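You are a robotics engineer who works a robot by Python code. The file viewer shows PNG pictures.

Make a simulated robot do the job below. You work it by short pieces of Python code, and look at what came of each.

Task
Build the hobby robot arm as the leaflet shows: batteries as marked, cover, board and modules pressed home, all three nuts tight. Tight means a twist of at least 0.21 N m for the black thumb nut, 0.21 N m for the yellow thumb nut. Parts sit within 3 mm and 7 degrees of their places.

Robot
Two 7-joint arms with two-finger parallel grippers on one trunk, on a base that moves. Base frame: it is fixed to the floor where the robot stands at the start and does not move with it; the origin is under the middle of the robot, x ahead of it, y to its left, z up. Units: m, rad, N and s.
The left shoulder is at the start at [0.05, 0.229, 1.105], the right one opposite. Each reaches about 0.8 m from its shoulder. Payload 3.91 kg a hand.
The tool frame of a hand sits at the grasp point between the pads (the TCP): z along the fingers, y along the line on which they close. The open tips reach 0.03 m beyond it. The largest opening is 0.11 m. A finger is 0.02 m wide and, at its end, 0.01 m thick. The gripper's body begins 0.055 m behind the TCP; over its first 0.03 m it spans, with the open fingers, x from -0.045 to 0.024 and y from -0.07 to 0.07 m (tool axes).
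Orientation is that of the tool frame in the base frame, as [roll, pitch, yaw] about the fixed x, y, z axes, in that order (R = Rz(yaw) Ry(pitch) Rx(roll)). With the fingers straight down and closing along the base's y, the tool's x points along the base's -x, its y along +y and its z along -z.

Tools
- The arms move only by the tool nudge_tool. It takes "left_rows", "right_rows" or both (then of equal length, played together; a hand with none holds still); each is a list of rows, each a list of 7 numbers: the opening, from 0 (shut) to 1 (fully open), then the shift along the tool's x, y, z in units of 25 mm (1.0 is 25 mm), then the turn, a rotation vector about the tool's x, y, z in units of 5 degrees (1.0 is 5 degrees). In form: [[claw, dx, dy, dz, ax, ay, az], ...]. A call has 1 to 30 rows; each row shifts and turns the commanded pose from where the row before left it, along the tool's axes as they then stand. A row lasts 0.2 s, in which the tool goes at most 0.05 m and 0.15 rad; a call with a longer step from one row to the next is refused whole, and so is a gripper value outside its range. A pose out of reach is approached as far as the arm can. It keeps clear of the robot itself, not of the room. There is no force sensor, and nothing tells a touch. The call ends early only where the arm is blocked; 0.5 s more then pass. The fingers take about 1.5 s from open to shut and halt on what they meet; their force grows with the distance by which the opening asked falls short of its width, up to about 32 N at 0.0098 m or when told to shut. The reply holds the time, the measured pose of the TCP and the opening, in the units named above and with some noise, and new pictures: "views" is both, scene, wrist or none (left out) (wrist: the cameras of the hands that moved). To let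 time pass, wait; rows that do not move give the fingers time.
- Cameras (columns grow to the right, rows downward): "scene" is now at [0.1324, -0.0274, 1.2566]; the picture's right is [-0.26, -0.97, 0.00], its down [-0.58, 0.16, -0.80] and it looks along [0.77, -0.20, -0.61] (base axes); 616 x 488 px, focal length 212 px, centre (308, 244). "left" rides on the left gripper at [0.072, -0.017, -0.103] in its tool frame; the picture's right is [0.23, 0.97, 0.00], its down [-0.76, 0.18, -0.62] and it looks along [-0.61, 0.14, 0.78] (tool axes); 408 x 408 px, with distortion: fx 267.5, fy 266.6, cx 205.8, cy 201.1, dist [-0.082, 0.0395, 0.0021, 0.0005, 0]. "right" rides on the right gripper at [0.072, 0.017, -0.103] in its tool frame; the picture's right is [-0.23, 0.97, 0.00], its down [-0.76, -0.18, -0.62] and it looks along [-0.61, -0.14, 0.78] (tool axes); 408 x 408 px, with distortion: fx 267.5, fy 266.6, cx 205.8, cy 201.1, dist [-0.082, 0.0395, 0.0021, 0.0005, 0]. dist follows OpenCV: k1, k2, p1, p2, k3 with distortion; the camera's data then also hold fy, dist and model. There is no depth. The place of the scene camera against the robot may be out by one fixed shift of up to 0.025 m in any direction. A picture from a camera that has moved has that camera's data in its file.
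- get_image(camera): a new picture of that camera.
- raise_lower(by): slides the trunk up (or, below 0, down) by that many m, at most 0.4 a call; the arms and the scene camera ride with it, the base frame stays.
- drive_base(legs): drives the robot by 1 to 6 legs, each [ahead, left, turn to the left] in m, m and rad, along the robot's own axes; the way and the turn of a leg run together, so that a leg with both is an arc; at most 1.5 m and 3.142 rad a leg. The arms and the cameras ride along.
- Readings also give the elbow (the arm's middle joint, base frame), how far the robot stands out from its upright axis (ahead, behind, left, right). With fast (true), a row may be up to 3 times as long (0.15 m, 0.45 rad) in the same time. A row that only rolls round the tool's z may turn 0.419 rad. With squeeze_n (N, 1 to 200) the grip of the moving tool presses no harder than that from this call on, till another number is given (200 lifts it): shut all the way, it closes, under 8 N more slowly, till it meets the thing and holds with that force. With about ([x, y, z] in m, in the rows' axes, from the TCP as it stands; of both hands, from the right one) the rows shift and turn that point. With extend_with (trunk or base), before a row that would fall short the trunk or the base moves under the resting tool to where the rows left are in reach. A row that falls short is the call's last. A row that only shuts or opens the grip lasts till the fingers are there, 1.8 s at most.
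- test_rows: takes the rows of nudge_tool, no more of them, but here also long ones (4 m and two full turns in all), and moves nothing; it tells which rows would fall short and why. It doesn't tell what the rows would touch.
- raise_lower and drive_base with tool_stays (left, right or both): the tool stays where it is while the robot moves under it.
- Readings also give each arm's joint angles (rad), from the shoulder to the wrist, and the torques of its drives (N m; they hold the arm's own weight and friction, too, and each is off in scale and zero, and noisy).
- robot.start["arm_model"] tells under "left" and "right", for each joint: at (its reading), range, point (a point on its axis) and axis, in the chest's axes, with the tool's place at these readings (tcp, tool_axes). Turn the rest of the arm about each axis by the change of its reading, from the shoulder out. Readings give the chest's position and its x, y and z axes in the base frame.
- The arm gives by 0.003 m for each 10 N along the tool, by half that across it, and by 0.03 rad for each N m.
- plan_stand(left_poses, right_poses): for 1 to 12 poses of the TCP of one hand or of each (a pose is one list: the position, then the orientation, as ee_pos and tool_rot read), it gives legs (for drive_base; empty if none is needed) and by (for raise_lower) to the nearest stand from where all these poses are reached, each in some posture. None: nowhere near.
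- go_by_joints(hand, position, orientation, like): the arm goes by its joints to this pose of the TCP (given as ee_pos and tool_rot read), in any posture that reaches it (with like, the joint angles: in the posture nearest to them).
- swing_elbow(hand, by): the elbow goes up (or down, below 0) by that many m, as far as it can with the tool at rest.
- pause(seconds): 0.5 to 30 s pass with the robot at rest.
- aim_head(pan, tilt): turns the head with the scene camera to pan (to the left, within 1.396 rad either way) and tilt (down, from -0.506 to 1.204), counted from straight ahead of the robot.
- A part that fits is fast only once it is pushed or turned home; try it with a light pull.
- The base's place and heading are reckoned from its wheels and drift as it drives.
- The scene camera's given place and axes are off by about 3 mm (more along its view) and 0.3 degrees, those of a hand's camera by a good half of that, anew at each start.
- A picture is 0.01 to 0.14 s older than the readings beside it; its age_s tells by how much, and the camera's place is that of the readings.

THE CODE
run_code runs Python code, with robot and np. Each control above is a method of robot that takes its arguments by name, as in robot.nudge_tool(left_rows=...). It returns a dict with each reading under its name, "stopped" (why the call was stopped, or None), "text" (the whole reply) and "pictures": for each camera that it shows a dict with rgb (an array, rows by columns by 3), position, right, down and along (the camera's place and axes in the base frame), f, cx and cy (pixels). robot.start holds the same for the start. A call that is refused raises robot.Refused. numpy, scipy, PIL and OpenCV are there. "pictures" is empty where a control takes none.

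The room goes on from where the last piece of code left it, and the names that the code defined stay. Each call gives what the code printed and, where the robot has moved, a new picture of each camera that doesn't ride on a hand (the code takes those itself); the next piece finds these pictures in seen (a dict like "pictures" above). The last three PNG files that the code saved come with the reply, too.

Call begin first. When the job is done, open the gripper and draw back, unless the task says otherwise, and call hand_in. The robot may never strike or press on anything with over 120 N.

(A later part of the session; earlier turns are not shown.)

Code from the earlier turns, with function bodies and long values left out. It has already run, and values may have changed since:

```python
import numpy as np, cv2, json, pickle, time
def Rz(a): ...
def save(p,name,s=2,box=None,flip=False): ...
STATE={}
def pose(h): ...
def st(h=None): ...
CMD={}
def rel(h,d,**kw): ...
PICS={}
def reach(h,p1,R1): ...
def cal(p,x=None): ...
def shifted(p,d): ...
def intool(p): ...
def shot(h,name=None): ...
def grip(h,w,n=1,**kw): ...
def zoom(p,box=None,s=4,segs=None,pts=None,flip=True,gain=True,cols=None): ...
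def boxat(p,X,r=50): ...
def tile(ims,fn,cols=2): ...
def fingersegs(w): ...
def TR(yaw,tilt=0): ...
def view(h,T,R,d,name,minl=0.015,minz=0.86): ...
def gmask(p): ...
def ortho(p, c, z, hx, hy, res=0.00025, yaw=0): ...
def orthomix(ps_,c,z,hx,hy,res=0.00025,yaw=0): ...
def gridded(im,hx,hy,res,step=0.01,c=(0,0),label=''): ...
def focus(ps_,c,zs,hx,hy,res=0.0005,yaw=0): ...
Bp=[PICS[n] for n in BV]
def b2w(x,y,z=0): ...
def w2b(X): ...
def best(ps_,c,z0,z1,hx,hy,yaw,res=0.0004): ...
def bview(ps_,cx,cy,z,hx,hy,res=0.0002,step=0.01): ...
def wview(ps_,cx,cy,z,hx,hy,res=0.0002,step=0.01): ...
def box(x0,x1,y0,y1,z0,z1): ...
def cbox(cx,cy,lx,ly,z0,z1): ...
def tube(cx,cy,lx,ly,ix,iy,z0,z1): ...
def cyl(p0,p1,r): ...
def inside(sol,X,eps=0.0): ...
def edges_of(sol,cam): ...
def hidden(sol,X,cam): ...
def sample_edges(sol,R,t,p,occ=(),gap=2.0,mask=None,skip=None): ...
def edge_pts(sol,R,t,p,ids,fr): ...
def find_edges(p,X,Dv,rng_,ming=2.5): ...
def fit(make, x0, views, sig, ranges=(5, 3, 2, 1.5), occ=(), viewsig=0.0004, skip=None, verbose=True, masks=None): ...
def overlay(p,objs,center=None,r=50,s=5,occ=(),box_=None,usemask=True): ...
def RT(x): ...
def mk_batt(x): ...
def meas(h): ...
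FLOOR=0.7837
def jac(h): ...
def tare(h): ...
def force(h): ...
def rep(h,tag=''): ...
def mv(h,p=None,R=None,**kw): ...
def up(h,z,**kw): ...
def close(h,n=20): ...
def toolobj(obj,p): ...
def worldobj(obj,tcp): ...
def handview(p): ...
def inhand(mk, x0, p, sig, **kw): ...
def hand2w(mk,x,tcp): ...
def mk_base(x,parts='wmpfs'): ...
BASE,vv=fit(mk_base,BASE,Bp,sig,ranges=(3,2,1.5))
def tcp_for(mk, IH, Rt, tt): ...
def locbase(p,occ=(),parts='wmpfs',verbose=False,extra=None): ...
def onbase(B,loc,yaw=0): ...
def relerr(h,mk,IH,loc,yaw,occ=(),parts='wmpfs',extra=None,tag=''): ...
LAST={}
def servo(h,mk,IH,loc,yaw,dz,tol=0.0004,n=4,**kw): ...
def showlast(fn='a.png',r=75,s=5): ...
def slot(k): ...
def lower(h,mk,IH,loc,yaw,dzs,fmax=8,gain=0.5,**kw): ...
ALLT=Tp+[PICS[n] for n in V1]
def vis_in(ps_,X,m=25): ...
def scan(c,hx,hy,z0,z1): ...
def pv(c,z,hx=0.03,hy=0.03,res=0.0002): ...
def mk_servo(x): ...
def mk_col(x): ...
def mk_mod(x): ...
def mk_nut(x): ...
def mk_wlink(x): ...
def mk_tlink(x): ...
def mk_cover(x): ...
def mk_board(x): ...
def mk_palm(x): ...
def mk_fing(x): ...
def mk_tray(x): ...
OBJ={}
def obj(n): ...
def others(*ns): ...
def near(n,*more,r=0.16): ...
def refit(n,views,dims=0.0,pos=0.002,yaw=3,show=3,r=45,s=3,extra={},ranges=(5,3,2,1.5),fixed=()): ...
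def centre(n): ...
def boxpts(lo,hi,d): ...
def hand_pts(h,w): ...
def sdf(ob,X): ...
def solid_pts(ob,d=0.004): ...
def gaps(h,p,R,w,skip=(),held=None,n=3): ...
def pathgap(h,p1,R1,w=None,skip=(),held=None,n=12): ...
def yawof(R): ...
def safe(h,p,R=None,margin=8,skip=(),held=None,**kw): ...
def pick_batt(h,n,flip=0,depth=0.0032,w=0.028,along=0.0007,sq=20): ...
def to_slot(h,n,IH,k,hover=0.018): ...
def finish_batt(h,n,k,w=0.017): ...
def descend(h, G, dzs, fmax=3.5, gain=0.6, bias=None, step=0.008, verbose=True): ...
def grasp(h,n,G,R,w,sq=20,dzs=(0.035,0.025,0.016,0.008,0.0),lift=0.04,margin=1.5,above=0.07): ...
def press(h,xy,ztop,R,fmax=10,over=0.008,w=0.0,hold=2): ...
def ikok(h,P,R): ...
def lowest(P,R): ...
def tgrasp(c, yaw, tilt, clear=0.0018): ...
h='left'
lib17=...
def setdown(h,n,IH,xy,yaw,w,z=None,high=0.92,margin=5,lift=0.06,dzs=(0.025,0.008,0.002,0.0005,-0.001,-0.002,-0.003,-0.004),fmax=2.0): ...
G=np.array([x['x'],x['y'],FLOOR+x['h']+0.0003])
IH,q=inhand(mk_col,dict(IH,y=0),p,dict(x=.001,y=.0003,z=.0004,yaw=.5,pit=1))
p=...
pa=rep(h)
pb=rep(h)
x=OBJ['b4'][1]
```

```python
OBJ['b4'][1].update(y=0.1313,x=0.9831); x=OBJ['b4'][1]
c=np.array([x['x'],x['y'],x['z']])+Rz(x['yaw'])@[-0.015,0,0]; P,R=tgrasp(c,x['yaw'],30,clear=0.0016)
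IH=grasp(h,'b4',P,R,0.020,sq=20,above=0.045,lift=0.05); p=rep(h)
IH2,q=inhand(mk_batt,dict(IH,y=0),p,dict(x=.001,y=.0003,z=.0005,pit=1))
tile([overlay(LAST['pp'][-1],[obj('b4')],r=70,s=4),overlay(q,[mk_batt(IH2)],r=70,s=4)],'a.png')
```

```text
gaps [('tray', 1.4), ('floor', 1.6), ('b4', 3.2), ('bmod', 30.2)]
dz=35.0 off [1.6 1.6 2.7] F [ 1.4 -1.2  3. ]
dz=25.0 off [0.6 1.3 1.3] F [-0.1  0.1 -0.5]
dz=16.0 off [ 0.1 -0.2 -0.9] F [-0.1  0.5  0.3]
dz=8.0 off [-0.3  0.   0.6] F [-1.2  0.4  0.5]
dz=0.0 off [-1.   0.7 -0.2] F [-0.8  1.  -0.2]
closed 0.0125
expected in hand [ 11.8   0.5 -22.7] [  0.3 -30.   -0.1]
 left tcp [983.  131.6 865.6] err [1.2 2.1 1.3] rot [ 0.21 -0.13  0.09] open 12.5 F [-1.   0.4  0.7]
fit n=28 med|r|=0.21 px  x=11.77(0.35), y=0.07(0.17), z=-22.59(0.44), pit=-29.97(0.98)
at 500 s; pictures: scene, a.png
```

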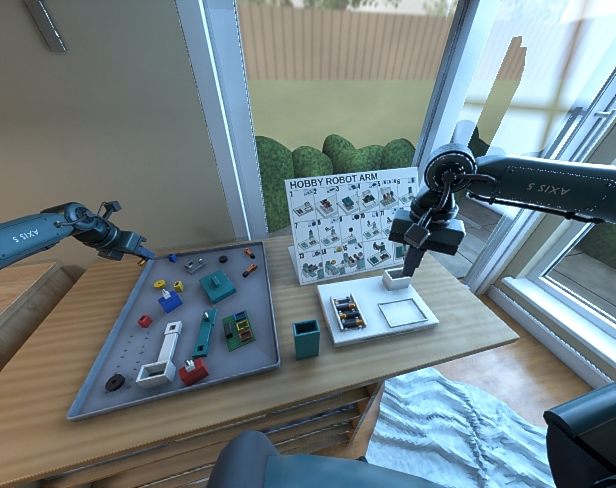

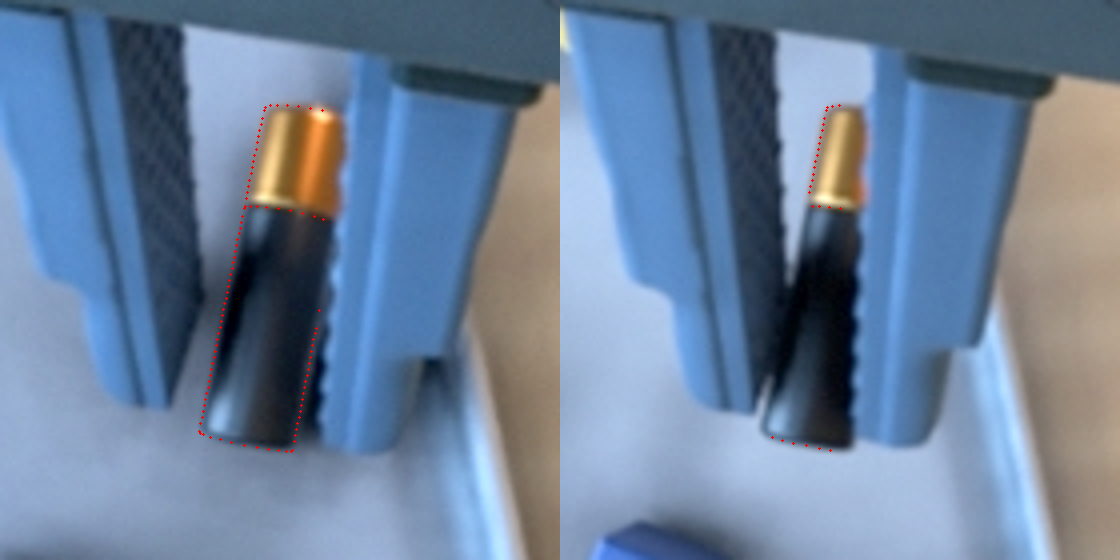

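```python
IH=dict(IH2,rol=0,yaw=0,pit=-30)
p=setdown(h,'b4',IH,(0.805,-0.160),137,0.026,high=0.92)
ims=refit('b4',[p],r=60,s=3,show=1)
up(h,0.95); safe(h,[0.76,0.08,0.99],TR(100,10))
h='right'; grip(h,0.05); x=OBJ['b4'][1]
safe(h,[0.72,-0.36,0.96],TR(-43))
safe(h,[x['x'],x['y'],0.94],TR(-43)); pa=rep(h); mv(h,[x['x'],x['y'],0.865]); pb=rep(h)
ims+=refit('b4',[pa,pb],r=45,s=4,show=2); tile(ims,'a.png',3)
```

```text
gaps [('floor', 0.2), ('tray', 16.1), ('board', 17.9), ('cover', 22.4)]
dz=25.0 off [2.3 1.6 1.4] F [-1.  -1.4  1. ]
dz=8.0 off [1.  1.8 1.4] F [ 2.9 -2.  -4. ]
CONTACT
set down at [ 0.8061 -0.1582  0.8001]
b4 1 fit n=95 med|r|=0.21 px  x=804.94(0.42), y=-159.21(0.42), yaw=136.62(0.57)
 right tcp [ 804.8 -159.7  938.2] err [-0.1 -0.4 -1.8] rot [-0.01  0.34  0.19] open 50.2 F [ 1.1 -2.1  5.5]
 right tcp [ 803.1 -158.4  863.3] err [-1.8  0.9 -1.7] rot [0.01 0.25 0.18] open 50.2 F [ 1.4 -1.9  4.4]
b4 2 fit n=220 med|r|=0.20 px  x=804.79(0.30), y=-159.71(0.31), yaw=136.36(0.32)
at 518 s; pictures: scene, a.png
```

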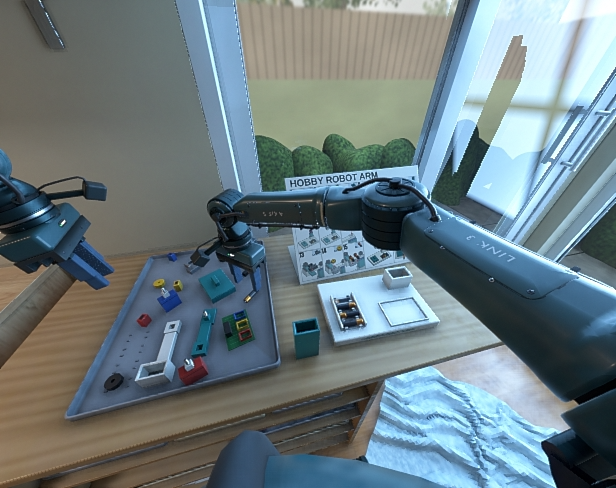

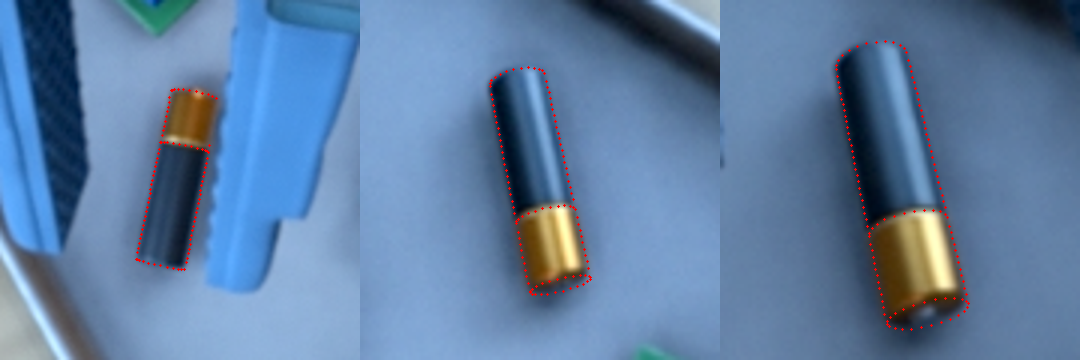

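```python
lib18=r'''
def descend(h,G,dzs,fmax=3.5,gain=0.6,bias=None,step=0.008,verbose=True,zfree=None):
    ps_=[]; b=np.zeros(3) if bias is None else bias.copy(); lag0=[]
    for dz in dzs:
        T=np.array(G)+[0,0,dz]; mv(h,T+b,step=step); p=shot(h); ps_.append(p); e=p['tcp'][0]-T; lag=e[2]-b[2]
        if len(ps_)==1 and bias is None: tare(h)
        F=force(h); extra=lag-(np.median(lag0) if lag0 else lag)
        if verbose: print(f'dz={dz*1000:.1f} off {(e*1000).round(1)} lag {extra*1000:.1f} F {F.round(1)}')
        if (-F[2]>fmax and extra>0.0009) or extra>0.0028 or -F[2]>fmax+6:
            print('CONTACT'); LAST.update(contact=True,bias=b,dz=dz); return ps_
        if zfree is None or dz>zfree:
            lag0.append(lag); b=np.clip(b-gain*e*(np.abs(e)>0.0004),-0.004,0.004)
    LAST.update(contact=False,bias=b,dz=dz)
    return ps_
def setdown(h,n,IH,xy,yaw,w,z=None,high=0.92,margin=5,lift=0.06,dzs=(0.03,0.018,0.01,0.005,0.002,0.0005,-0.001,-0.002,-0.003,-0.004),fmax=2.0):
    mk,x=OBJ[n]; z=x['z'] if z is None else z
    P,R=tcp_for(mk,IH,Rz(yaw),[xy[0],xy[1],z]); print('gaps',gaps(h,P,R,w,skip=(n,),held=(mk,IH),n=4))
    if CMD[h][0][2]<high: up(h,high)
    safe(h,[P[0],P[1],max(high,P[2]+0.04)],R,skip=(n,),held=(mk,IH),margin=margin)
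    pp=descend(h,P,dzs,fmax=fmax,gain=0.4,step=0.012,zfree=0.001)
    _,Ro,to=hand2w(mk,IH,pp[-1]['tcp']); print('set down at',to)
    if not LAST['contact'] or abs(to[2]-z)>0.002: raise RuntimeError('touch-down not as expected')
    rel(h,[0,0,0.001],quiet=True)
    OBJ[n]=(mk,{**x,'x':to[0],'y':to[1],'z':z,'pit':0,'rol':0,'yaw':np.degrees(np.arctan2(Ro[1,0],Ro[0,0]))}); LAST['to']=to
    grip(h,w,2); up(h,CMD[h][0][2]+lift,step=0.012); return shot(h)
'''
open('lib18.py','w').write(lib18); exec(lib18)
IH,im=pick_batt(h,'b4',flip=180,depth=0.0028)
up(h,0.95); safe(h,[0.74,-0.36,0.95],TR(-80),skip=('b4',),held=(mk_batt,IH))
IH,loc,yw,occ=to_slot(h,'b4',IH,0); relerr(h,mk_batt,IH,loc,yw,occ=occ); showlast()
```

```text
[('floor', 4.2), ('b4', 7.2), ('tray', 20.5)]
dz=12.0 off [-0.9  0.3 -1.2] lag 0.0 F [0. 0. 0.]
dz=0.0 off [-0.3  0.1  1.4] lag 1.9 F [-0.2  0.5  0.1]
 right tcp [ 804.8 -158.4  818.1] err [0.  0.9 0.3] rot [0.09 0.18 0.3 ] open 28.4 F [ 0.3  0.4 -0. ]
closed 0.013
 right tcp [ 804.8 -158.4  818. ] err [0.  0.9 0.2] rot [0.09 0.18 0.3 ] open 13.0 F [-0.2  0.3  0.5]
 right tcp [ 804.8 -159.5  847.4] err [-0.  -0.3 -0.5] rot [0.07 0.22 0.26] open 13.0 F [-0.3 -0.4  1.7]
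fit n=54 med|r|=0.49 px  x=1.76(0.24), y=-0.01(0.15), z=-27.39(0.29), yaw=180.29(0.36), pit=-0.03(0.46)
 part-target mm [-0.25  0.63 19.21] deg [0.   0.33 0.22] | base d -0.0 0.3 -0.1 -0.03 | tcp-cmd [-0.   1.   1.1] F [-0.2  1.1 -0.2]
fit n=58 med|r|=0.21 px  x=1.64(0.18), y=0.07(0.12), z=-27.40(0.20), yaw=180.17(0.31), pit=-0.04(0.45)
 part-target mm [-0.17  0.75 19.18] deg [0.02 0.32 0.11] | base d -0.0 0.3 -0.1 -0.04 | tcp-cmd [-0.   1.   1.1] F [-0.2  1.1 -0.2]
at 531 s; pictures: scene, a.png
```

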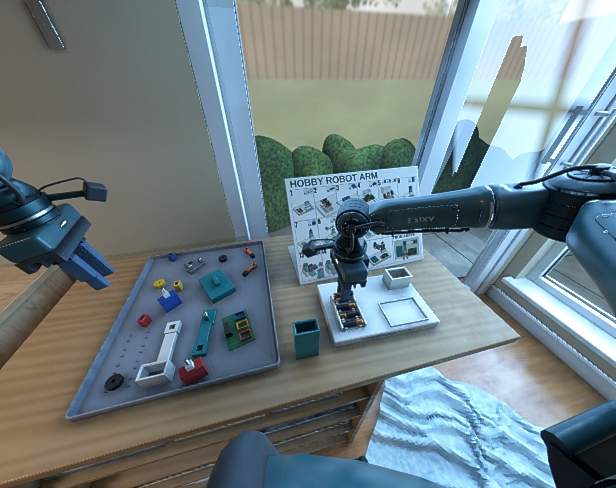

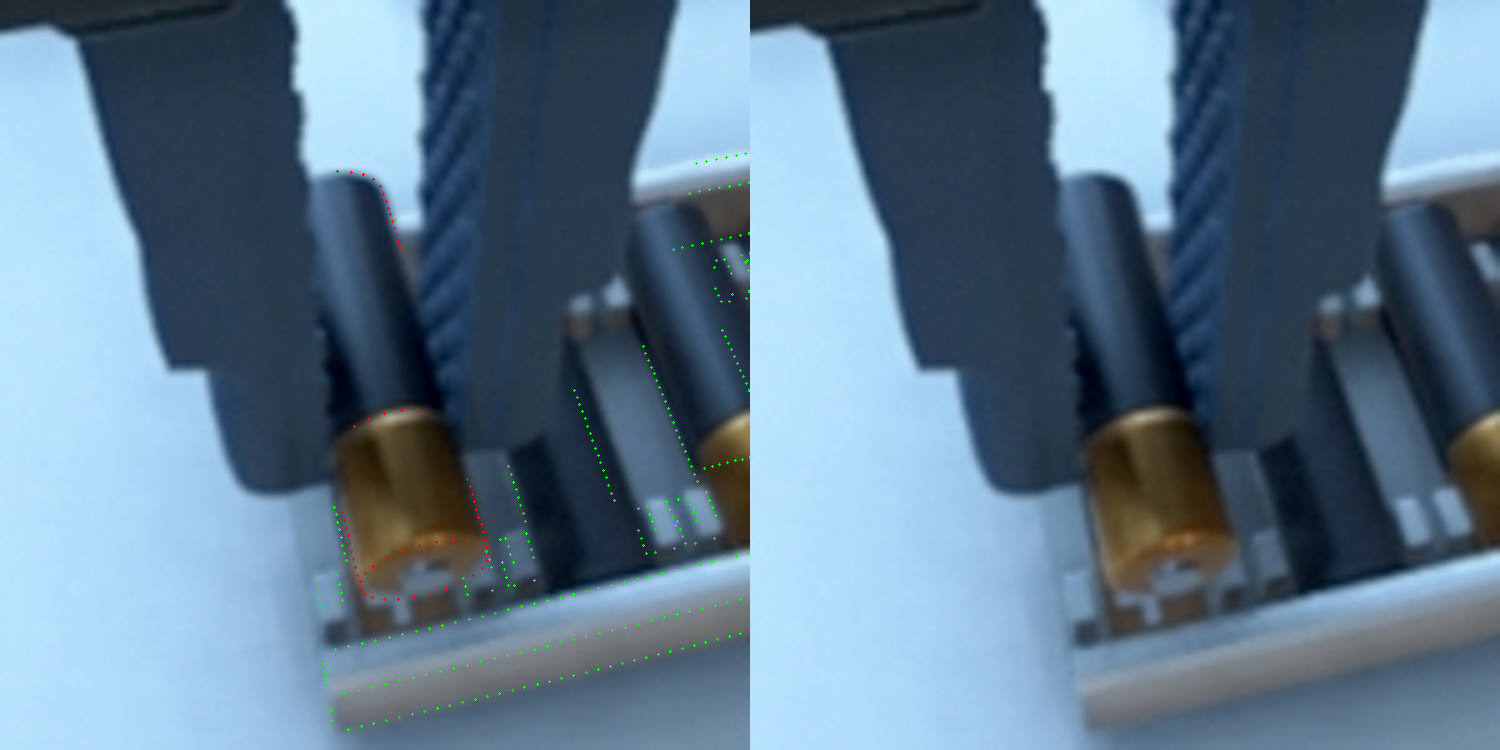

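```python
e=lower(h,mk_batt,IH,loc,yw,[0.013,0.010,0.008,0.006],fmax=3.5,occ=occ)
assert 0.004<e[2]<0.0075 and np.abs(e[:2]).max()<0.0012
finish_batt(h,'b4',0,w=0.016)
for n in ('b4','b2','b1'):
    x=OBJ[n][1]; print(n); press(h,(x['x'],x['y']),0.818,CMD[h][1],fmax=7)
grip(h,0.09); mv(h,[0.68,-0.40,0.89]); p=rep(h); save(p,'b.png',4,(50,0,360,240),flip=True)
```

```text
part-target mm [-0.17  0.75 19.18] deg [0.02 0.32 0.1 ] | base d -0.0 0.3 -0.1 -0.03 | tcp-cmd [-0.   1.   1.1] F [-0.2  1.1 -0.2]
dz=13.0 part-target mm [-0.11 -0.14 13.04] deg [0.06 0.35 0.06] | base d 0.6 1.1 0.3 0.04 | tcp-cmd [0.5 1.2 1.5] F [ 0.   0.4 -1.4]
dz=10.0 part-target mm [-0.25  0.15  9.47] deg [0.17 0.37 0.08] | base d 1.0 0.5 0.2 0.05 | tcp-cmd [0.8 0.9 0.8] F [-0.3 -1.7 -1.6]
dz=8.0 part-target mm [-0.55  0.11  7.54] deg [0.15 0.33 0.14] | base d 1.0 0.1 -0.4 0.05 | tcp-cmd [0.4 0.5 0.4] F [ 0.2 -2.5 -2.7]
dz=6.0 part-target mm [-0.43  0.1   6.79] deg [0.16 0.3  0.13] | base d 0.3 0.7 -0.8 0.04 | tcp-cmd [-0.2  1.1  1.2] F [-0.1 -2.2 -5.6]
open 0.0152
 right tcp [ 714.7 -387.3  874.8] err [-0.2 -1.4 -0.2] rot [0.1  0.25 0.28] open 70.1 F [ 0.3  0.6 -1.4]
fit n=630 med|r|=0.25 px  x=694.13(0.11), y=-463.37(0.06), z=0.27(0.15), yaw=-3.69(0.06)
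fit n=105 med|r|=0.19 px  x=714.57(0.17), y=-387.57(0.49), z=810.72(1.07), yaw=86.44(0.46), pit=0.15(1.26)
slot [ 714.9915 -387.714   811.4371]
b4
cmd 0.0 tip 817.4 F [-0.3  0.  -0.4]
cmd -1.5 tip 817.2 F [-0.1  0.2 -2. ]
cmd -3.0 tip 817.1 F [-0.2  0.5 -4.1]
cmd -4.5 tip 816.4 F [-0.9  1.3 -5.6]
cmd -6.0 tip 816.3 F [ -0.4   2.4 -10.4]
b2
cmd 0.0 tip 817.5 F [-0.5 -0.6 -0.2]
cmd -1.5 tip 816.8 F [ 0.4  0.1 -2.3]
cmd -3.0 tip 816.0 F [ 0.   0.1 -3.6]
cmd -4.5 tip 815.8 F [ 1.6  1.6 -9.2]
b1
cmd 0.0 tip 818.2 F [-0.3 -1.   1.1]
cmd -1.5 tip 816.8 F [-0.7 -1.2  0.8]
cmd -3.0 tip 816.7 F [-0.1  0.1 -3. ]
cmd -4.5 tip 816.9 F [ 0.7  1.6 -6. ]
cmd -6.0 tip 817.0 F [  1.1   1.6 -10.3]
 right tcp [ 681.5 -400.4  887.4] err [ 1.5 -0.4 -2.6] rot [0.07 0.32 0.39] open 89.8 F [-0.1 -1.   2.1]
at 562 s; pictures: scene, a.png, b.png
```

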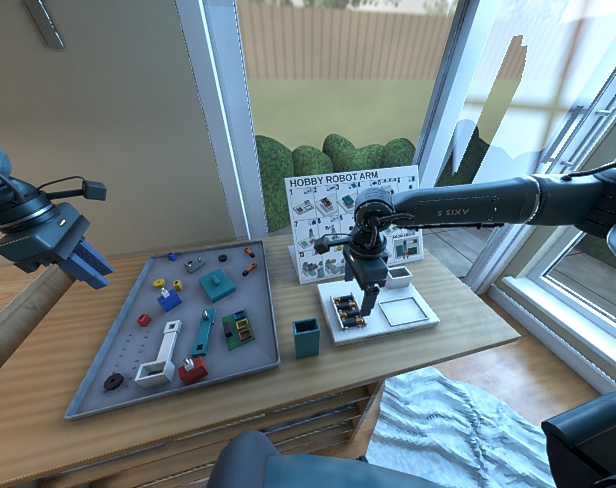

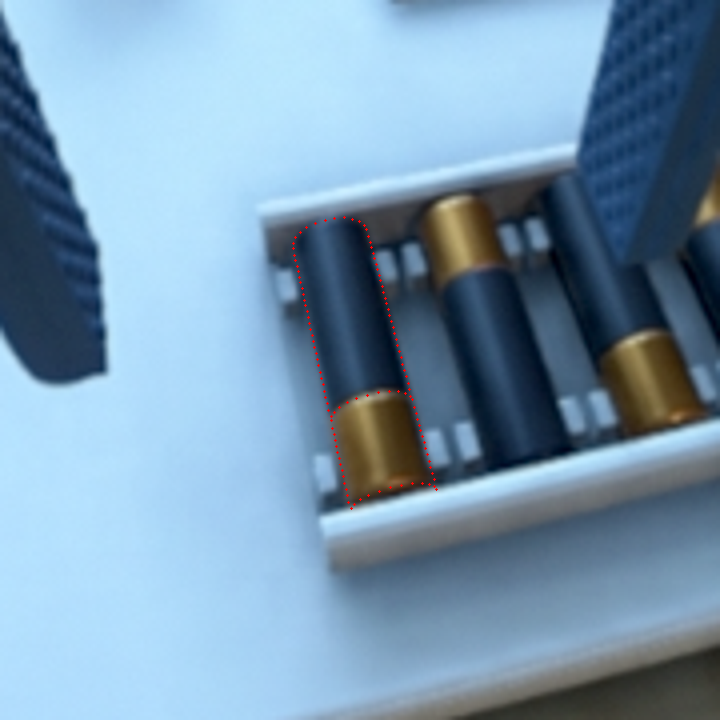

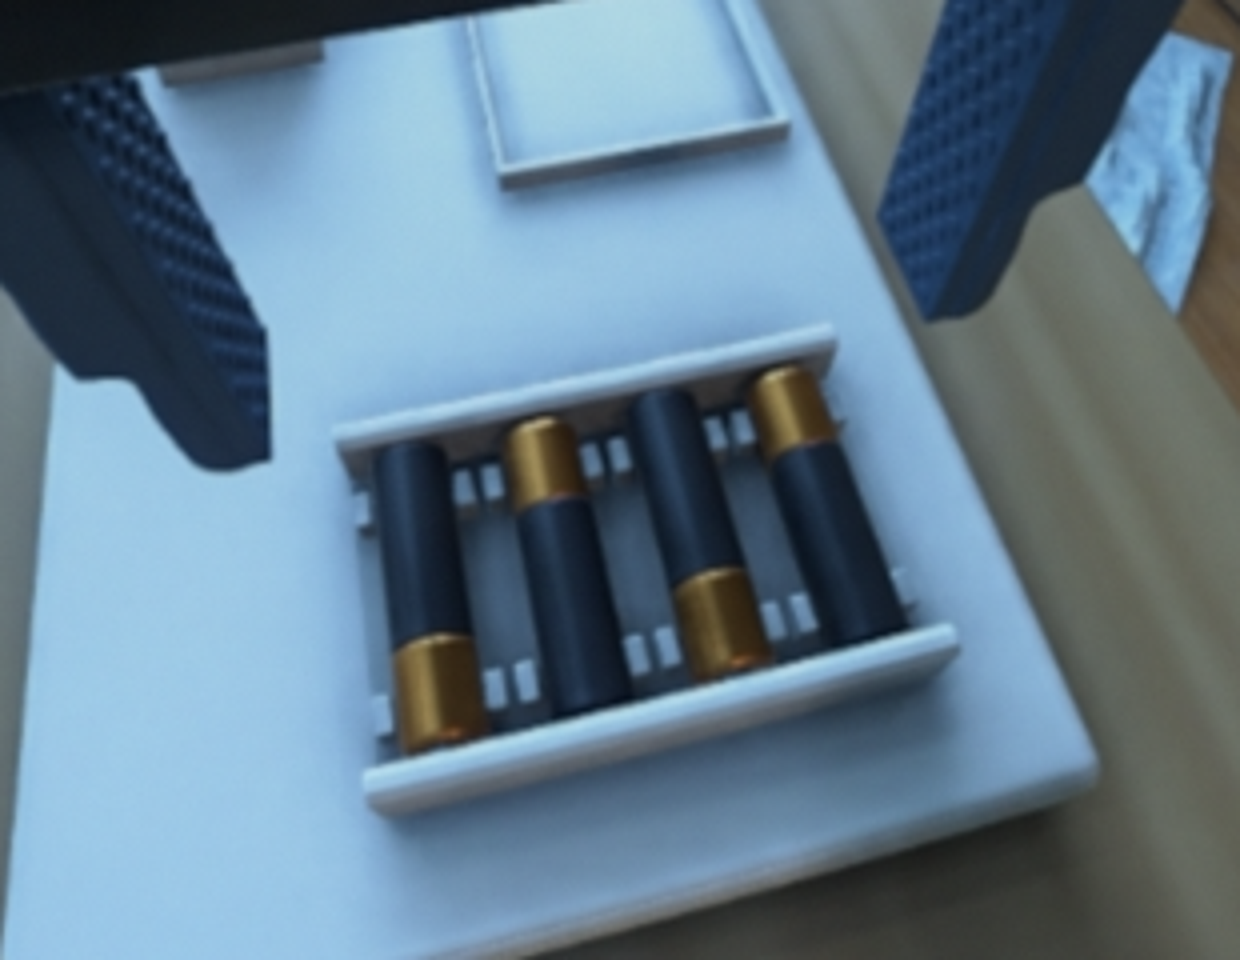

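```python
h='right'; x=OBJ['cover'][1]; print(x)
up(h,0.96); grip(h,0.11)
safe(h,[0.76,-0.25,0.96],TR(-140,10))
vs=[]
for dyaw,tilt,off,z in[(-30,20,-0.03,0.93),(0,22,-0.02,0.91)]:
    R=TR(x['yaw']-180+dyaw,tilt); safe(h,np.array([x['x'],x['y'],z])+Rz(x['yaw'])@[off-0.02,0,0],R); vs.append(rep(h))
st(h)
ims=refit('cover',vs+[PICS['T11'],PICS['T7'],PICS['T4']],dims=0.0007,r=100,s=3,show=2,ranges=(3,2,1.5),extra=dict(z=0.0005)); tile(ims,'a.png')
```

```text
{'x': np.float64(0.8661474699856933), 'y': np.float64(-0.06777594459937247), 'z': 0.7837, 'yaw': np.float64(26.41395253542226), 'lx': np.float64(0.09724113027626985), 'ly': np.float64(0.06653029582657057), 'h': np.float64(0.018421225589034848), 'kx': np.float64(0.03458260960902977), 'ky': np.float64(0.010349968576600069), 'kh': np.float64(0.031350003313903904)}
 right tcp [819.8 -89.6 929.6] err [-1.6  0.4 -0.4] rot [-0.11 -0.07  0.13] open 109.9 F [ 3.4 -2.   4.1]
 right tcp [830.2 -85.  908.5] err [-0.1  0.5 -1.5] rot [-0.14  0.15  0.07] open 109.9 F [ 2.  -2.2  4.9]
right pos [0.83, -0.0846, 0.9091] rot [179.9 -21.8  26.5] open 0.1099 q [1.672, -0.091, -1.81, 1.087, -1.628, 1.114, 0.766]
cover 5 fit n=1233 med|r|=0.15 px  x=865.56(0.21), y=-68.19(0.19), yaw=26.54(0.08), lx=96.90(0.19), ly=66.22(0.14), h=18.65(0.27), kx=34.32(0.30), ky=11.17(0.16), kh=31.59(0.37), z=783.98(0.37)
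at 570 s; pictures: scene, a.png
```

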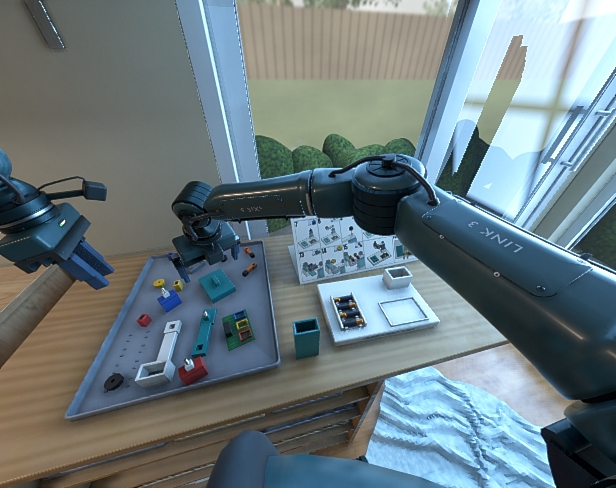

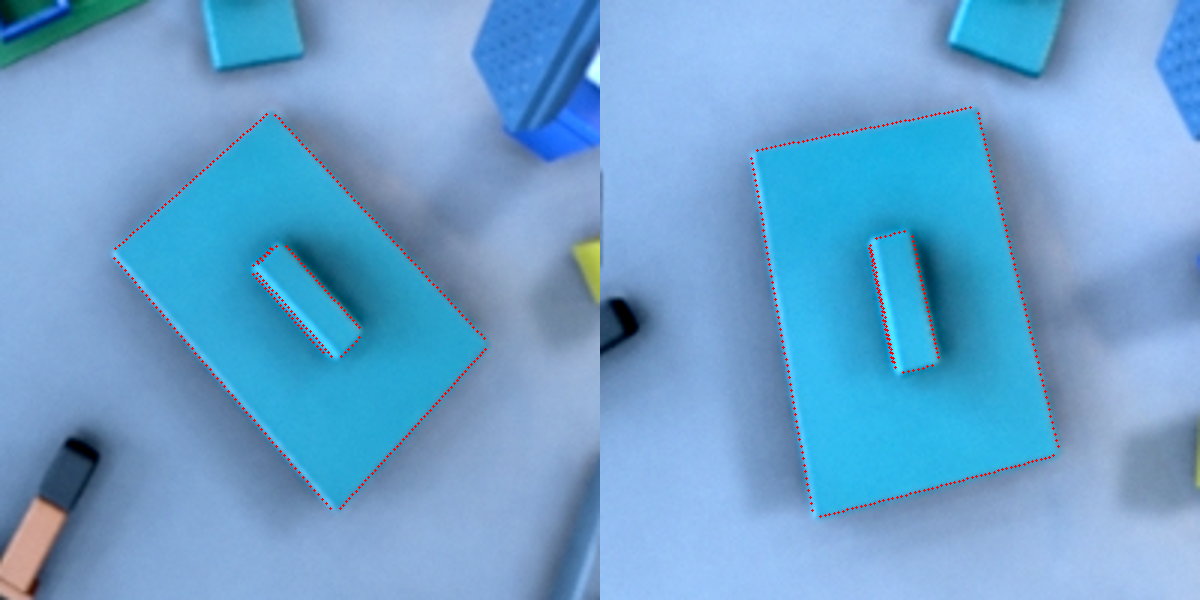

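```python
x=OBJ['cover'][1]; c=np.array([x['x'],x['y'],x['z']+x['h']+0.006])+Rz(x['yaw'])@[0.002,0,0]
P,R=tgrasp(c,x['yaw']-180,20,clear=x['z']+x['h']+0.0013-FLOOR); print(reach(h,P,R))
IH=grasp(h,'cover',P,R,0.028,sq=30,dzs=(0.03,0.02,0.01,0.0),above=0.045,lift=0.03); p=rep(h)
IH2,q=inhand(mk_cover,dict(IH,y=0),p,dict(x=.001,y=.0005,z=.0004,yaw=.5,pit=1,rol=.5))
tile([overlay(q,[mk_cover(IH2)],box_=(60,20,350,250),s=4)],'a.png',1)
```

```text
True
gaps [('cover', 1.3), ('floor', 20.2), ('fing2', 50.2), ('tlink', 57.8)]
dz=30.0 off [ 0.2  1.5 -0.2] lag 0.0 F [0. 0. 0.]
dz=20.0 off [-1.7 -0.5 -1.5] lag -1.3 F [0.3 0.2 0.8]
dz=10.0 off [-0.  -1.1  0.5] lag 0.4 F [-0.1 -0.1  0.4]
dz=0.0 off [1.4 0.9 0.1] lag -0.1 F [-0.   0.5  0.4]
closed 0.0108
expected in hand [ 11.3   0.5 -50.8] [  0.   19.9 179.9]
 right tcp [858.8 -71.1 864.1] err [-0.7  0.5 -2.3] rot [-0.15  0.13  0.06] open 10.8 F [-1.  -0.5  1.5]
fit n=168 med|r|=0.09 px  x=10.63(0.13), y=0.08(0.12), z=-50.61(0.31), yaw=180.09(0.13), pit=19.55(0.57), rol=0.18(0.43)
at 579 s; pictures: scene, a.png
```

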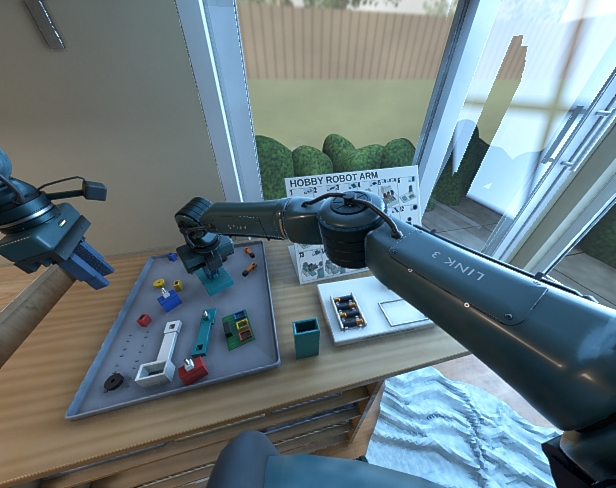

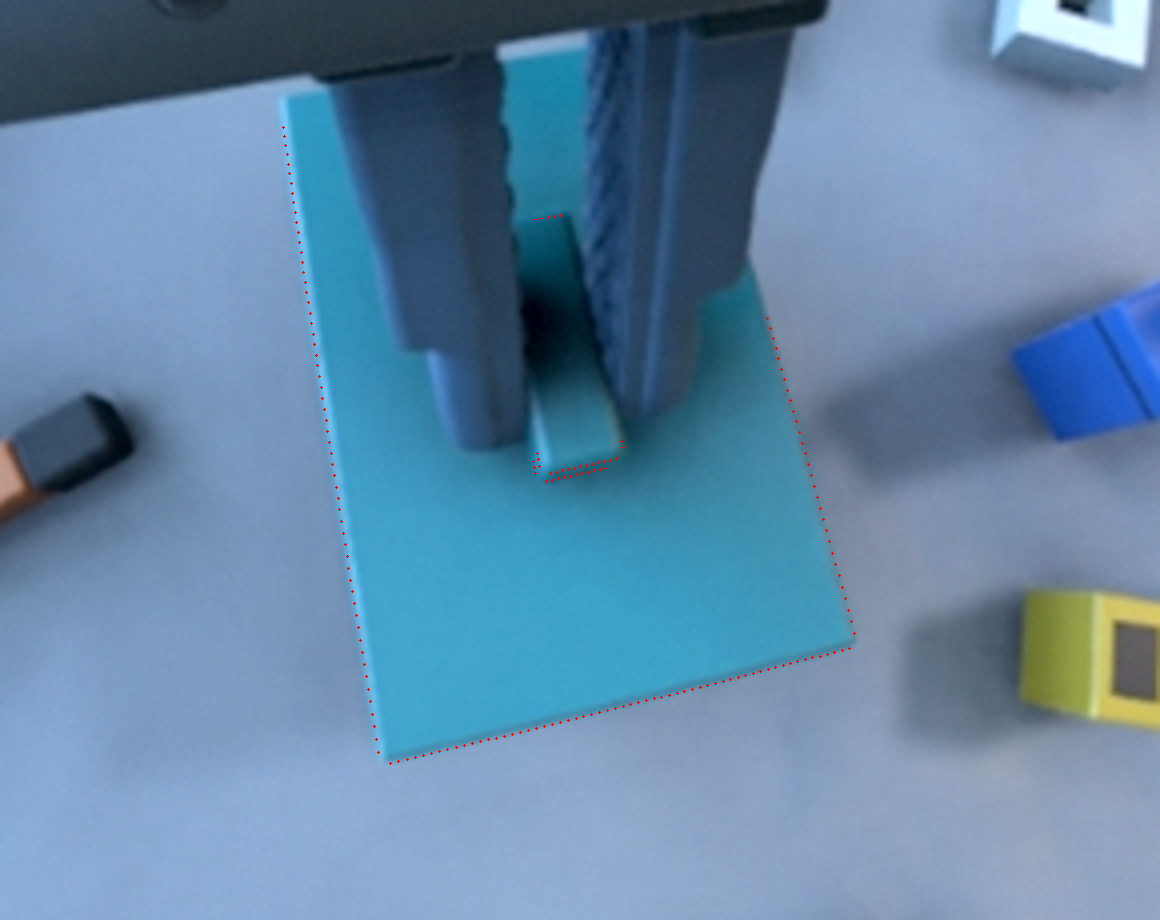

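```python
IH,q=inhand(mk_cover,dict(IH2,pit=19.85,rol=0),p,dict(x=.001,y=.0005,z=.0003,yaw=.5))
PT=0.8035
loc=[BASE['bx'],BASE['by'],PT]; yw=0
Rt,tt=onbase(BASE,loc,yw); P,R=tcp_for(mk_cover,IH,Rt,tt); print(P,yawof(R))
held=(mk_cover,IH); up(h,0.97)
safe(h,[0.76,-0.33,0.97],R,skip=('cover',),held=held)
safe(h,P+[0,0,0.07],R,skip=('cover',),held=held); st(h)
occ=[obj(m) for m in ('b1','b2','b3','b4','col')]
relerr(h,mk_cover,IH,loc,yw,occ=occ)
mv(h,P+[0,0,0.04]); relerr(h,mk_cover,IH,loc,yw,occ=occ)
mv(h,P+[0,0,0.022]); relerr(h,mk_cover,IH,loc,yw,occ=occ)
inhand(mk_cover,IH,LAST['p'],dict(x=.001,y=.0005,z=.0003,yaw=.5,pit=1))
tile([overlay(LAST['p'],[LAST['held'],LAST['base']],box_=(0,0,408,250),s=3)],'a.png',1)
```

```text
fit n=167 med|r|=0.10 px  x=10.67(0.08), y=0.12(0.07), z=-50.49(0.23), yaw=180.08(0.13)
[ 0.6736 -0.3838  0.8546] 176.25251146858724
right pos [0.6745, -0.3858, 0.9241] rot [-179.9  -19.6   -3.6] open 0.0108 q [1.941, 0.909, -1.984, 2.272, -1.822, 1.283, 1.459]
 part-target mm [ 0.99 -1.87 69.53] deg [0.04 0.23 0.07] | base d -0.2 0.5 -0.7 0.04 | tcp-cmd [ 0.8 -1.5 -1.1] F [ 1.7  1.4 -4.5]
 part-target mm [ 1.72 -0.98 41.28] deg [-0.01  0.17  0.18] | base d -0.3 1.2 -0.3 -0.02 | tcp-cmd [1.5 0.1 1. ] F [ 0.4  1.8 -3.5]
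 part-target mm [ 0.63 -0.48 22.33] deg [0.02 0.22 0.22] | base d -0.4 0.4 -0.1 -0.04 | tcp-cmd [ 0.4 -0.2  0.3] F [ 0.3  1.8 -4.1]
fit n=168 med|r|=0.13 px  x=11.11(0.11), y=-0.49(0.08), z=-50.80(0.26), yaw=179.92(0.13), pit=20.93(0.44)
at 585 s; pictures: scene, a.png
```

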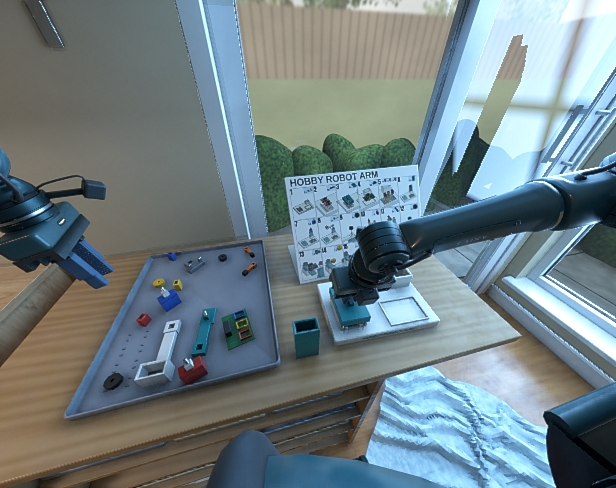

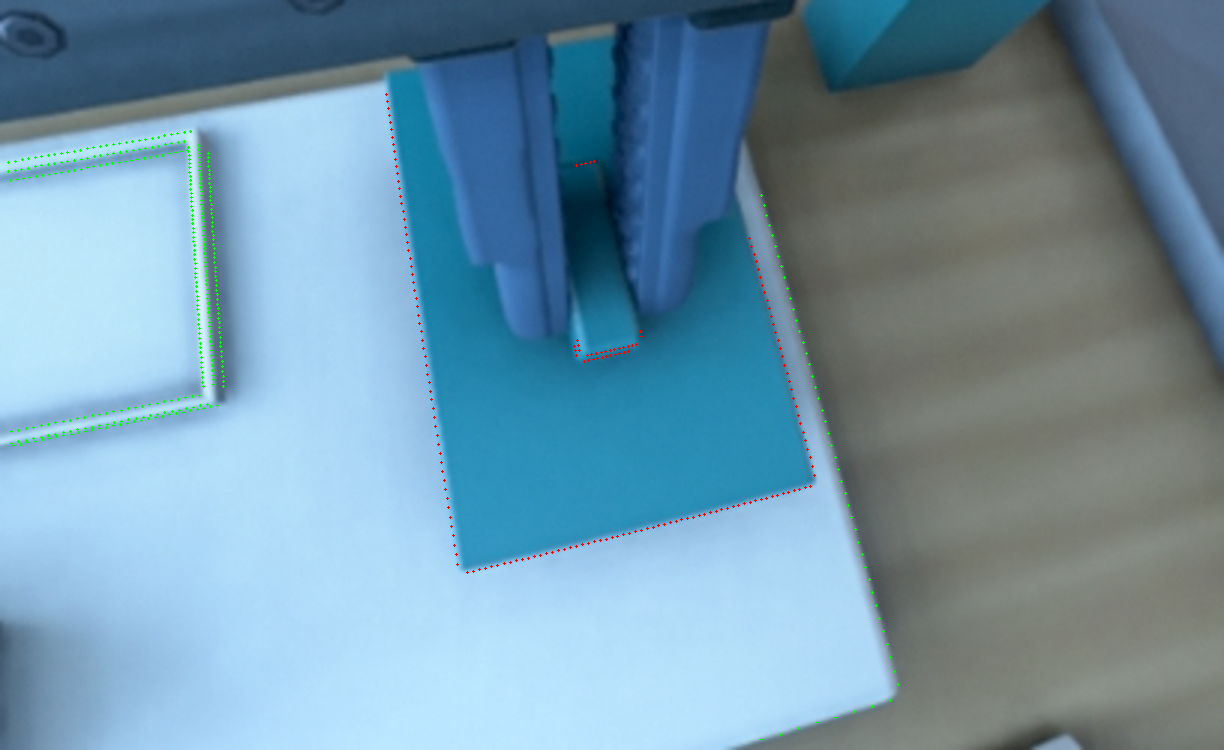

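```python
def shift(a,b,box):
    A=np.asarray(a['rgb'],np.float32).mean(2);B=np.asarray(b['rgb'],np.float32).mean(2); u0,v0,u1,v1=box
    g=lambda I:cv2.magnitude(cv2.Sobel(I,cv2.CV_32F,1,0),cv2.Sobel(I,cv2.CV_32F,0,1))**0.5
    cc=cv2.matchTemplate(g(B)[v0-4:v1+4,u0-4:u1+4],g(A)[v0:v1,u0:u1],cv2.TM_CCOEFF_NORMED); j,i=np.unravel_index(cc.argmax(),cc.shape); j=min(max(j,1),7);i=min(max(i,1),7)
    return round(i-4+0.5*(cc[j,i-1]-cc[j,i+1])/(cc[j,i-1]-2*cc[j,i]+cc[j,i+1]),2),round(j-4+0.5*(cc[j-1,i]-cc[j+1,i])/(cc[j-1,i]-2*cc[j,i]+cc[j+1,i]),2),round(float(cc[j,i]),2)
p2=LAST['p']
for n,b in dict(led=(130,350,250,400),screw=(285,240,320,270),tips=(160,130,250,175),corner=(240,50,275,80),corner2=(125,75,160,105)).items(): print(n,shift(p,p2,b))
tile([zoom(p,(120,40,290,260),4),zoom(p2,(120,40,290,260),4)],'a.png')
```

```text
led (np.float64(-0.02), np.float64(-0.02), 0.95)
screw (np.float64(-0.2), np.float64(-0.3), 0.69)
tips (np.float64(-0.05), np.float64(-0.81), 0.72)
corner (np.float64(0.27), np.float64(0.13), 0.83)
corner2 (np.float64(0.84), np.float64(-0.27), 0.65)
at 585 s; pictures: a.png
```

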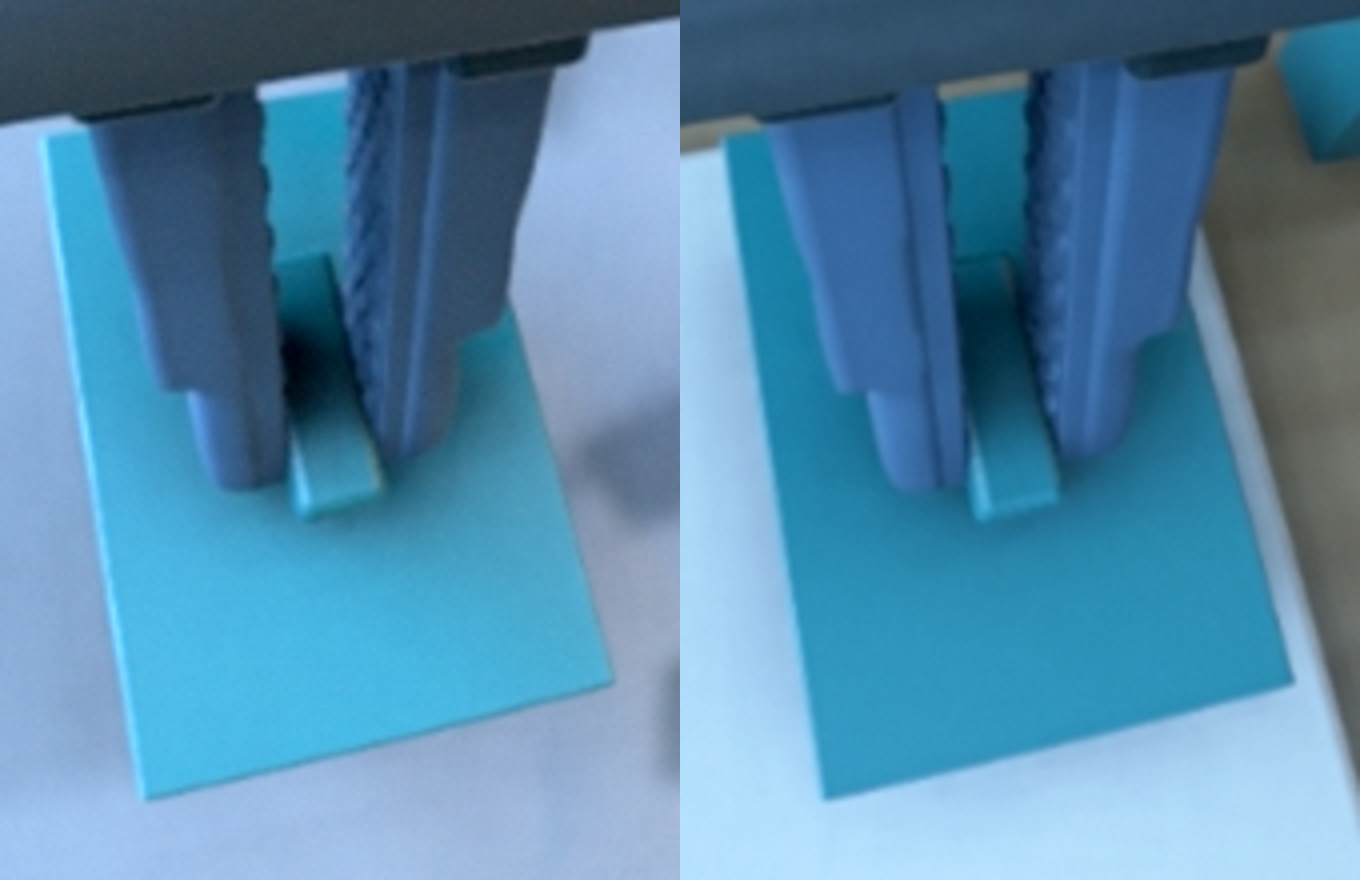

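```python
def lower(h,mk,IH,loc,yaw,dzs,fmax=8,gain=0.5,zfree=-1,**kw):
    e,a=relerr(h,mk,IH,loc,yaw,**kw); tare(h); z=CMD[h][0][2]-e[2]; free=True
    for dz in dzs:
        p=CMD[h][0].copy()
        if free and dz>zfree: p[:2]-=gain*e[:2]*(np.abs(e[:2])>0.0003)
        p[2]=z+dz; mv(h,p,step=0.004,hold=1)
        e,a=relerr(h,mk,IH,loc,yaw,tag=f'dz={dz*1000:.1f}',**kw); F=force(h)
        free=not(e[2]-dz>0.0012 and -F[2]>2)
        if -F[2]>fmax and e[2]-dz>0.001 or -F[2]>fmax+5: break
    LAST['z0']=z
    return e
e=lower(h,mk_cover,IH,loc,yw,[0.019,0.017,0.015,0.013,0.011,0.008,0.005,0.002,0.0,-0.002],fmax=5,occ=occ)
tile([overlay(LAST['p'],[LAST['held'],LAST['base']],box_=(0,0,408,250),s=3)],'a.png',1)
```

```text
part-target mm [ 0.63 -0.48 22.34] deg [0.02 0.22 0.22] | base d -0.4 0.4 -0.1 -0.03 | tcp-cmd [ 0.4 -0.2  0.3] F [ 0.3  1.8 -4.1]
dz=19.0 part-target mm [ 1.04  0.21 19.04] deg [0.02 0.29 0.22] | base d -0.1 0.4 -1.2 -0.06 | tcp-cmd [ 1.6  0.2 -0.8] F [-0.  -0.2  1.6]
dz=17.0 part-target mm [ 0.05  0.49 17.12] deg [0.04 0.27 0.18] | base d -0.2 0.1 -0.7 -0.04 | tcp-cmd [ 1.   0.3 -0.2] F [0.  0.4 0.2]
dz=15.0 part-target mm [-0.12 -0.51 14.99] deg [0.04 0.22 0.18] | base d -0.6 1.3 -0.2 -0.00 | tcp-cmd [0.3 0.8 0.1] F [-0.7 -0.3  1.3]
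dz=13.0 part-target mm [-0.19 -0.32 13.31] deg [ 0.04 -0.04  0.2 ] | base d 0.0 -0.1 -0.5 -0.06 | tcp-cmd [ 0.7 -0.7  0.1] F [-2.2 -0.  -0.4]
dz=11.0 part-target mm [-0.17 -0.26 10.91] deg [0.01 0.18 0.2 ] | base d -0.9 -0.6 -0.5 -0.02 | tcp-cmd [-0.1 -1.3 -0.2] F [-1.6 -0.1  0.1]
dz=8.0 part-target mm [-0.25 -0.06  7.09] deg [0.   0.17 0.26] | base d 0.1 -0.4 -1.2 -0.07 | tcp-cmd [ 0.9 -0.8 -1.8] F [-2.3  0.2  1.4]
dz=5.0 part-target mm [-0.09  0.31  5.21] deg [ 0.01 -0.03  0.21] | base d 0.5 0.8 -0.4 -0.02 | tcp-cmd [1.3 0.7 0.2] F [-2.4  0.6 -0.6]
dz=2.0 part-target mm [0.28 0.1  1.66] deg [-0.06  0.05  0.2 ] | base d -0.3 0.0 -1.1 -0.11 | tcp-cmd [ 1.  -0.1 -1.1] F [-3.7  1.3  0.3]
dz=0.0 part-target mm [0.28 0.09 1.64] deg [-0.06  0.04  0.19] | base d -0.4 0.1 -1.0 -0.11 | tcp-cmd [ 0.9 -0.   0.9] F [-3.8  1.  -3. ]
dz=-2.0 part-target mm [0.28 0.09 1.64] deg [-0.07 -0.02  0.2 ] | base d -0.3 0.1 -1.0 -0.11 | tcp-cmd [ 0.9 -0.1  2.9] F [-2.9  1.9 -7.4]
at 591 s; pictures: scene, a.png
```

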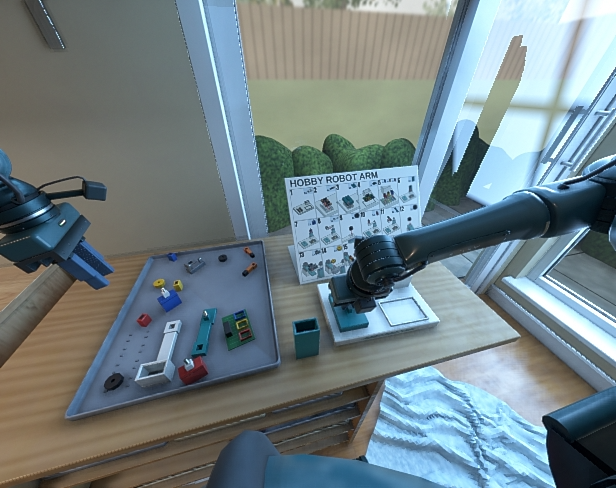

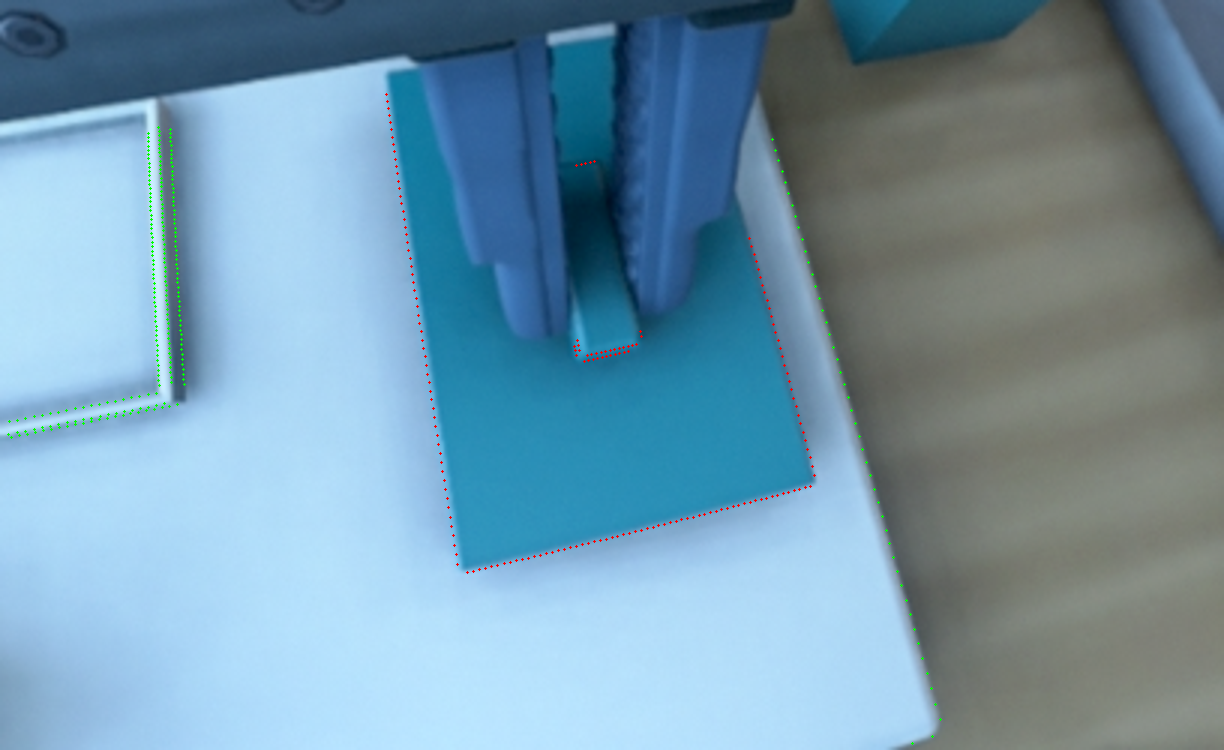

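```python
def pushon(h,mk,IH,loc,yaw,fmax,n=10,d=0.002,**kw):
    for i in range(n):
        rel(h,[0,0,-d],quiet=True,hold=1); relerr(h,mk,IH,loc,yaw,tag=f'z={(pose(h)[0][2])*1000:.1f}',**kw)
        if -force(h)[2]>fmax or STATE.get('bad'): break
pushon(h,mk_cover,IH,loc,yw,24,occ=occ)
inhand(mk_cover,IH,LAST['p'],dict(x=.001,y=.0005,z=.001,yaw=.5,pit=1));
```

```text
z=855.4 part-target mm [0.28 0.1  1.63] deg [-0.07 -0.03  0.2 ] | base d -0.3 0.0 -1.0 -0.11 | tcp-cmd [ 0.9 -0.1  4.9] F [ -3.9   3.1 -10.8]
z=855.3 part-target mm [0.25 0.1  1.6 ] deg [-0.07 -0.04  0.21] | base d -0.4 0.8 -1.0 -0.08 | tcp-cmd [0.8 0.7 6.9] F [ -2.2   3.9 -16.2]
z=855.3 part-target mm [0.31 0.06 1.4 ] deg [-0.14 -0.32  0.21] | base d -0.6 0.2 -1.3 -0.13 | tcp-cmd [0.5 0.2 8.4] F [ -2.    5.  -19.8]
z=855.2 part-target mm [0.55 0.12 1.6 ] deg [-0.17 -0.54  0.14] | base d -0.2 0.6 -0.7 -0.06 | tcp-cmd [ 0.8  0.6 11.2] F [ -1.2   5.8 -24.1]
fit n=169 med|r|=0.09 px  x=11.35(0.11), y=-0.48(0.07), z=-51.62(0.41), yaw=180.06(0.13), pit=20.52(0.55)
at 593 s; pictures: scene
```

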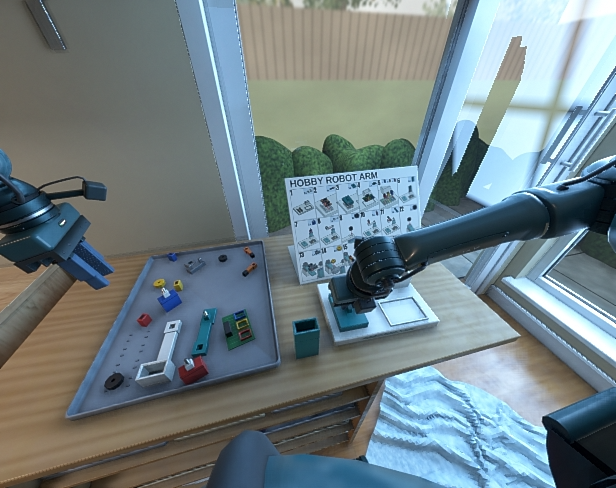

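```python
z0=CMD[h][0][2]+0.0112
for dz in (-0.003,0.0,0.001,0.002,0.003):
    up(h,z0+dz,step=0.004); relerr(h,mk_cover,IH,loc,yw,tag=f'pull {dz*1000:.0f} z={(pose(h)[0][2])*1000:.1f}',occ=occ)
```

```text
pull -3 z=855.2 part-target mm [0.58 0.1  1.6 ] deg [-0.15 -0.52  0.15] | base d -0.2 0.5 -0.6 -0.06 | tcp-cmd [0.8 0.5 3. ] F [-2.1  2.8 -8.6]
pull 0 z=855.2 part-target mm [0.58 0.11 1.6 ] deg [-0.14 -0.45  0.15] | base d -0.2 0.5 -0.6 -0.06 | tcp-cmd [0.9 0.5 0. ] F [-3.6  1.2 -0.7]
pull 1 z=855.2 part-target mm [0.54 0.1  1.61] deg [-0.11 -0.44  0.16] | base d -0.2 0.6 -0.6 -0.06 | tcp-cmd [ 0.8  0.5 -1. ] F [-4.3  0.3  1.2]
pull 2 z=855.2 part-target mm [0.57 0.1  1.64] deg [-0.1  -0.48  0.16] | base d -0.6 0.5 -0.5 -0.06 | tcp-cmd [ 0.5  0.4 -1.8] F [-4.5 -0.3  3.9]
pull 3 z=855.2 part-target mm [0.55 0.11 1.65] deg [-0.08 -0.45  0.17] | base d -0.6 0.5 -0.6 -0.07 | tcp-cmd [ 0.5  0.4 -2.9] F [-4.1 -0.8  7.2]
at 596 s; pictures: scene
```

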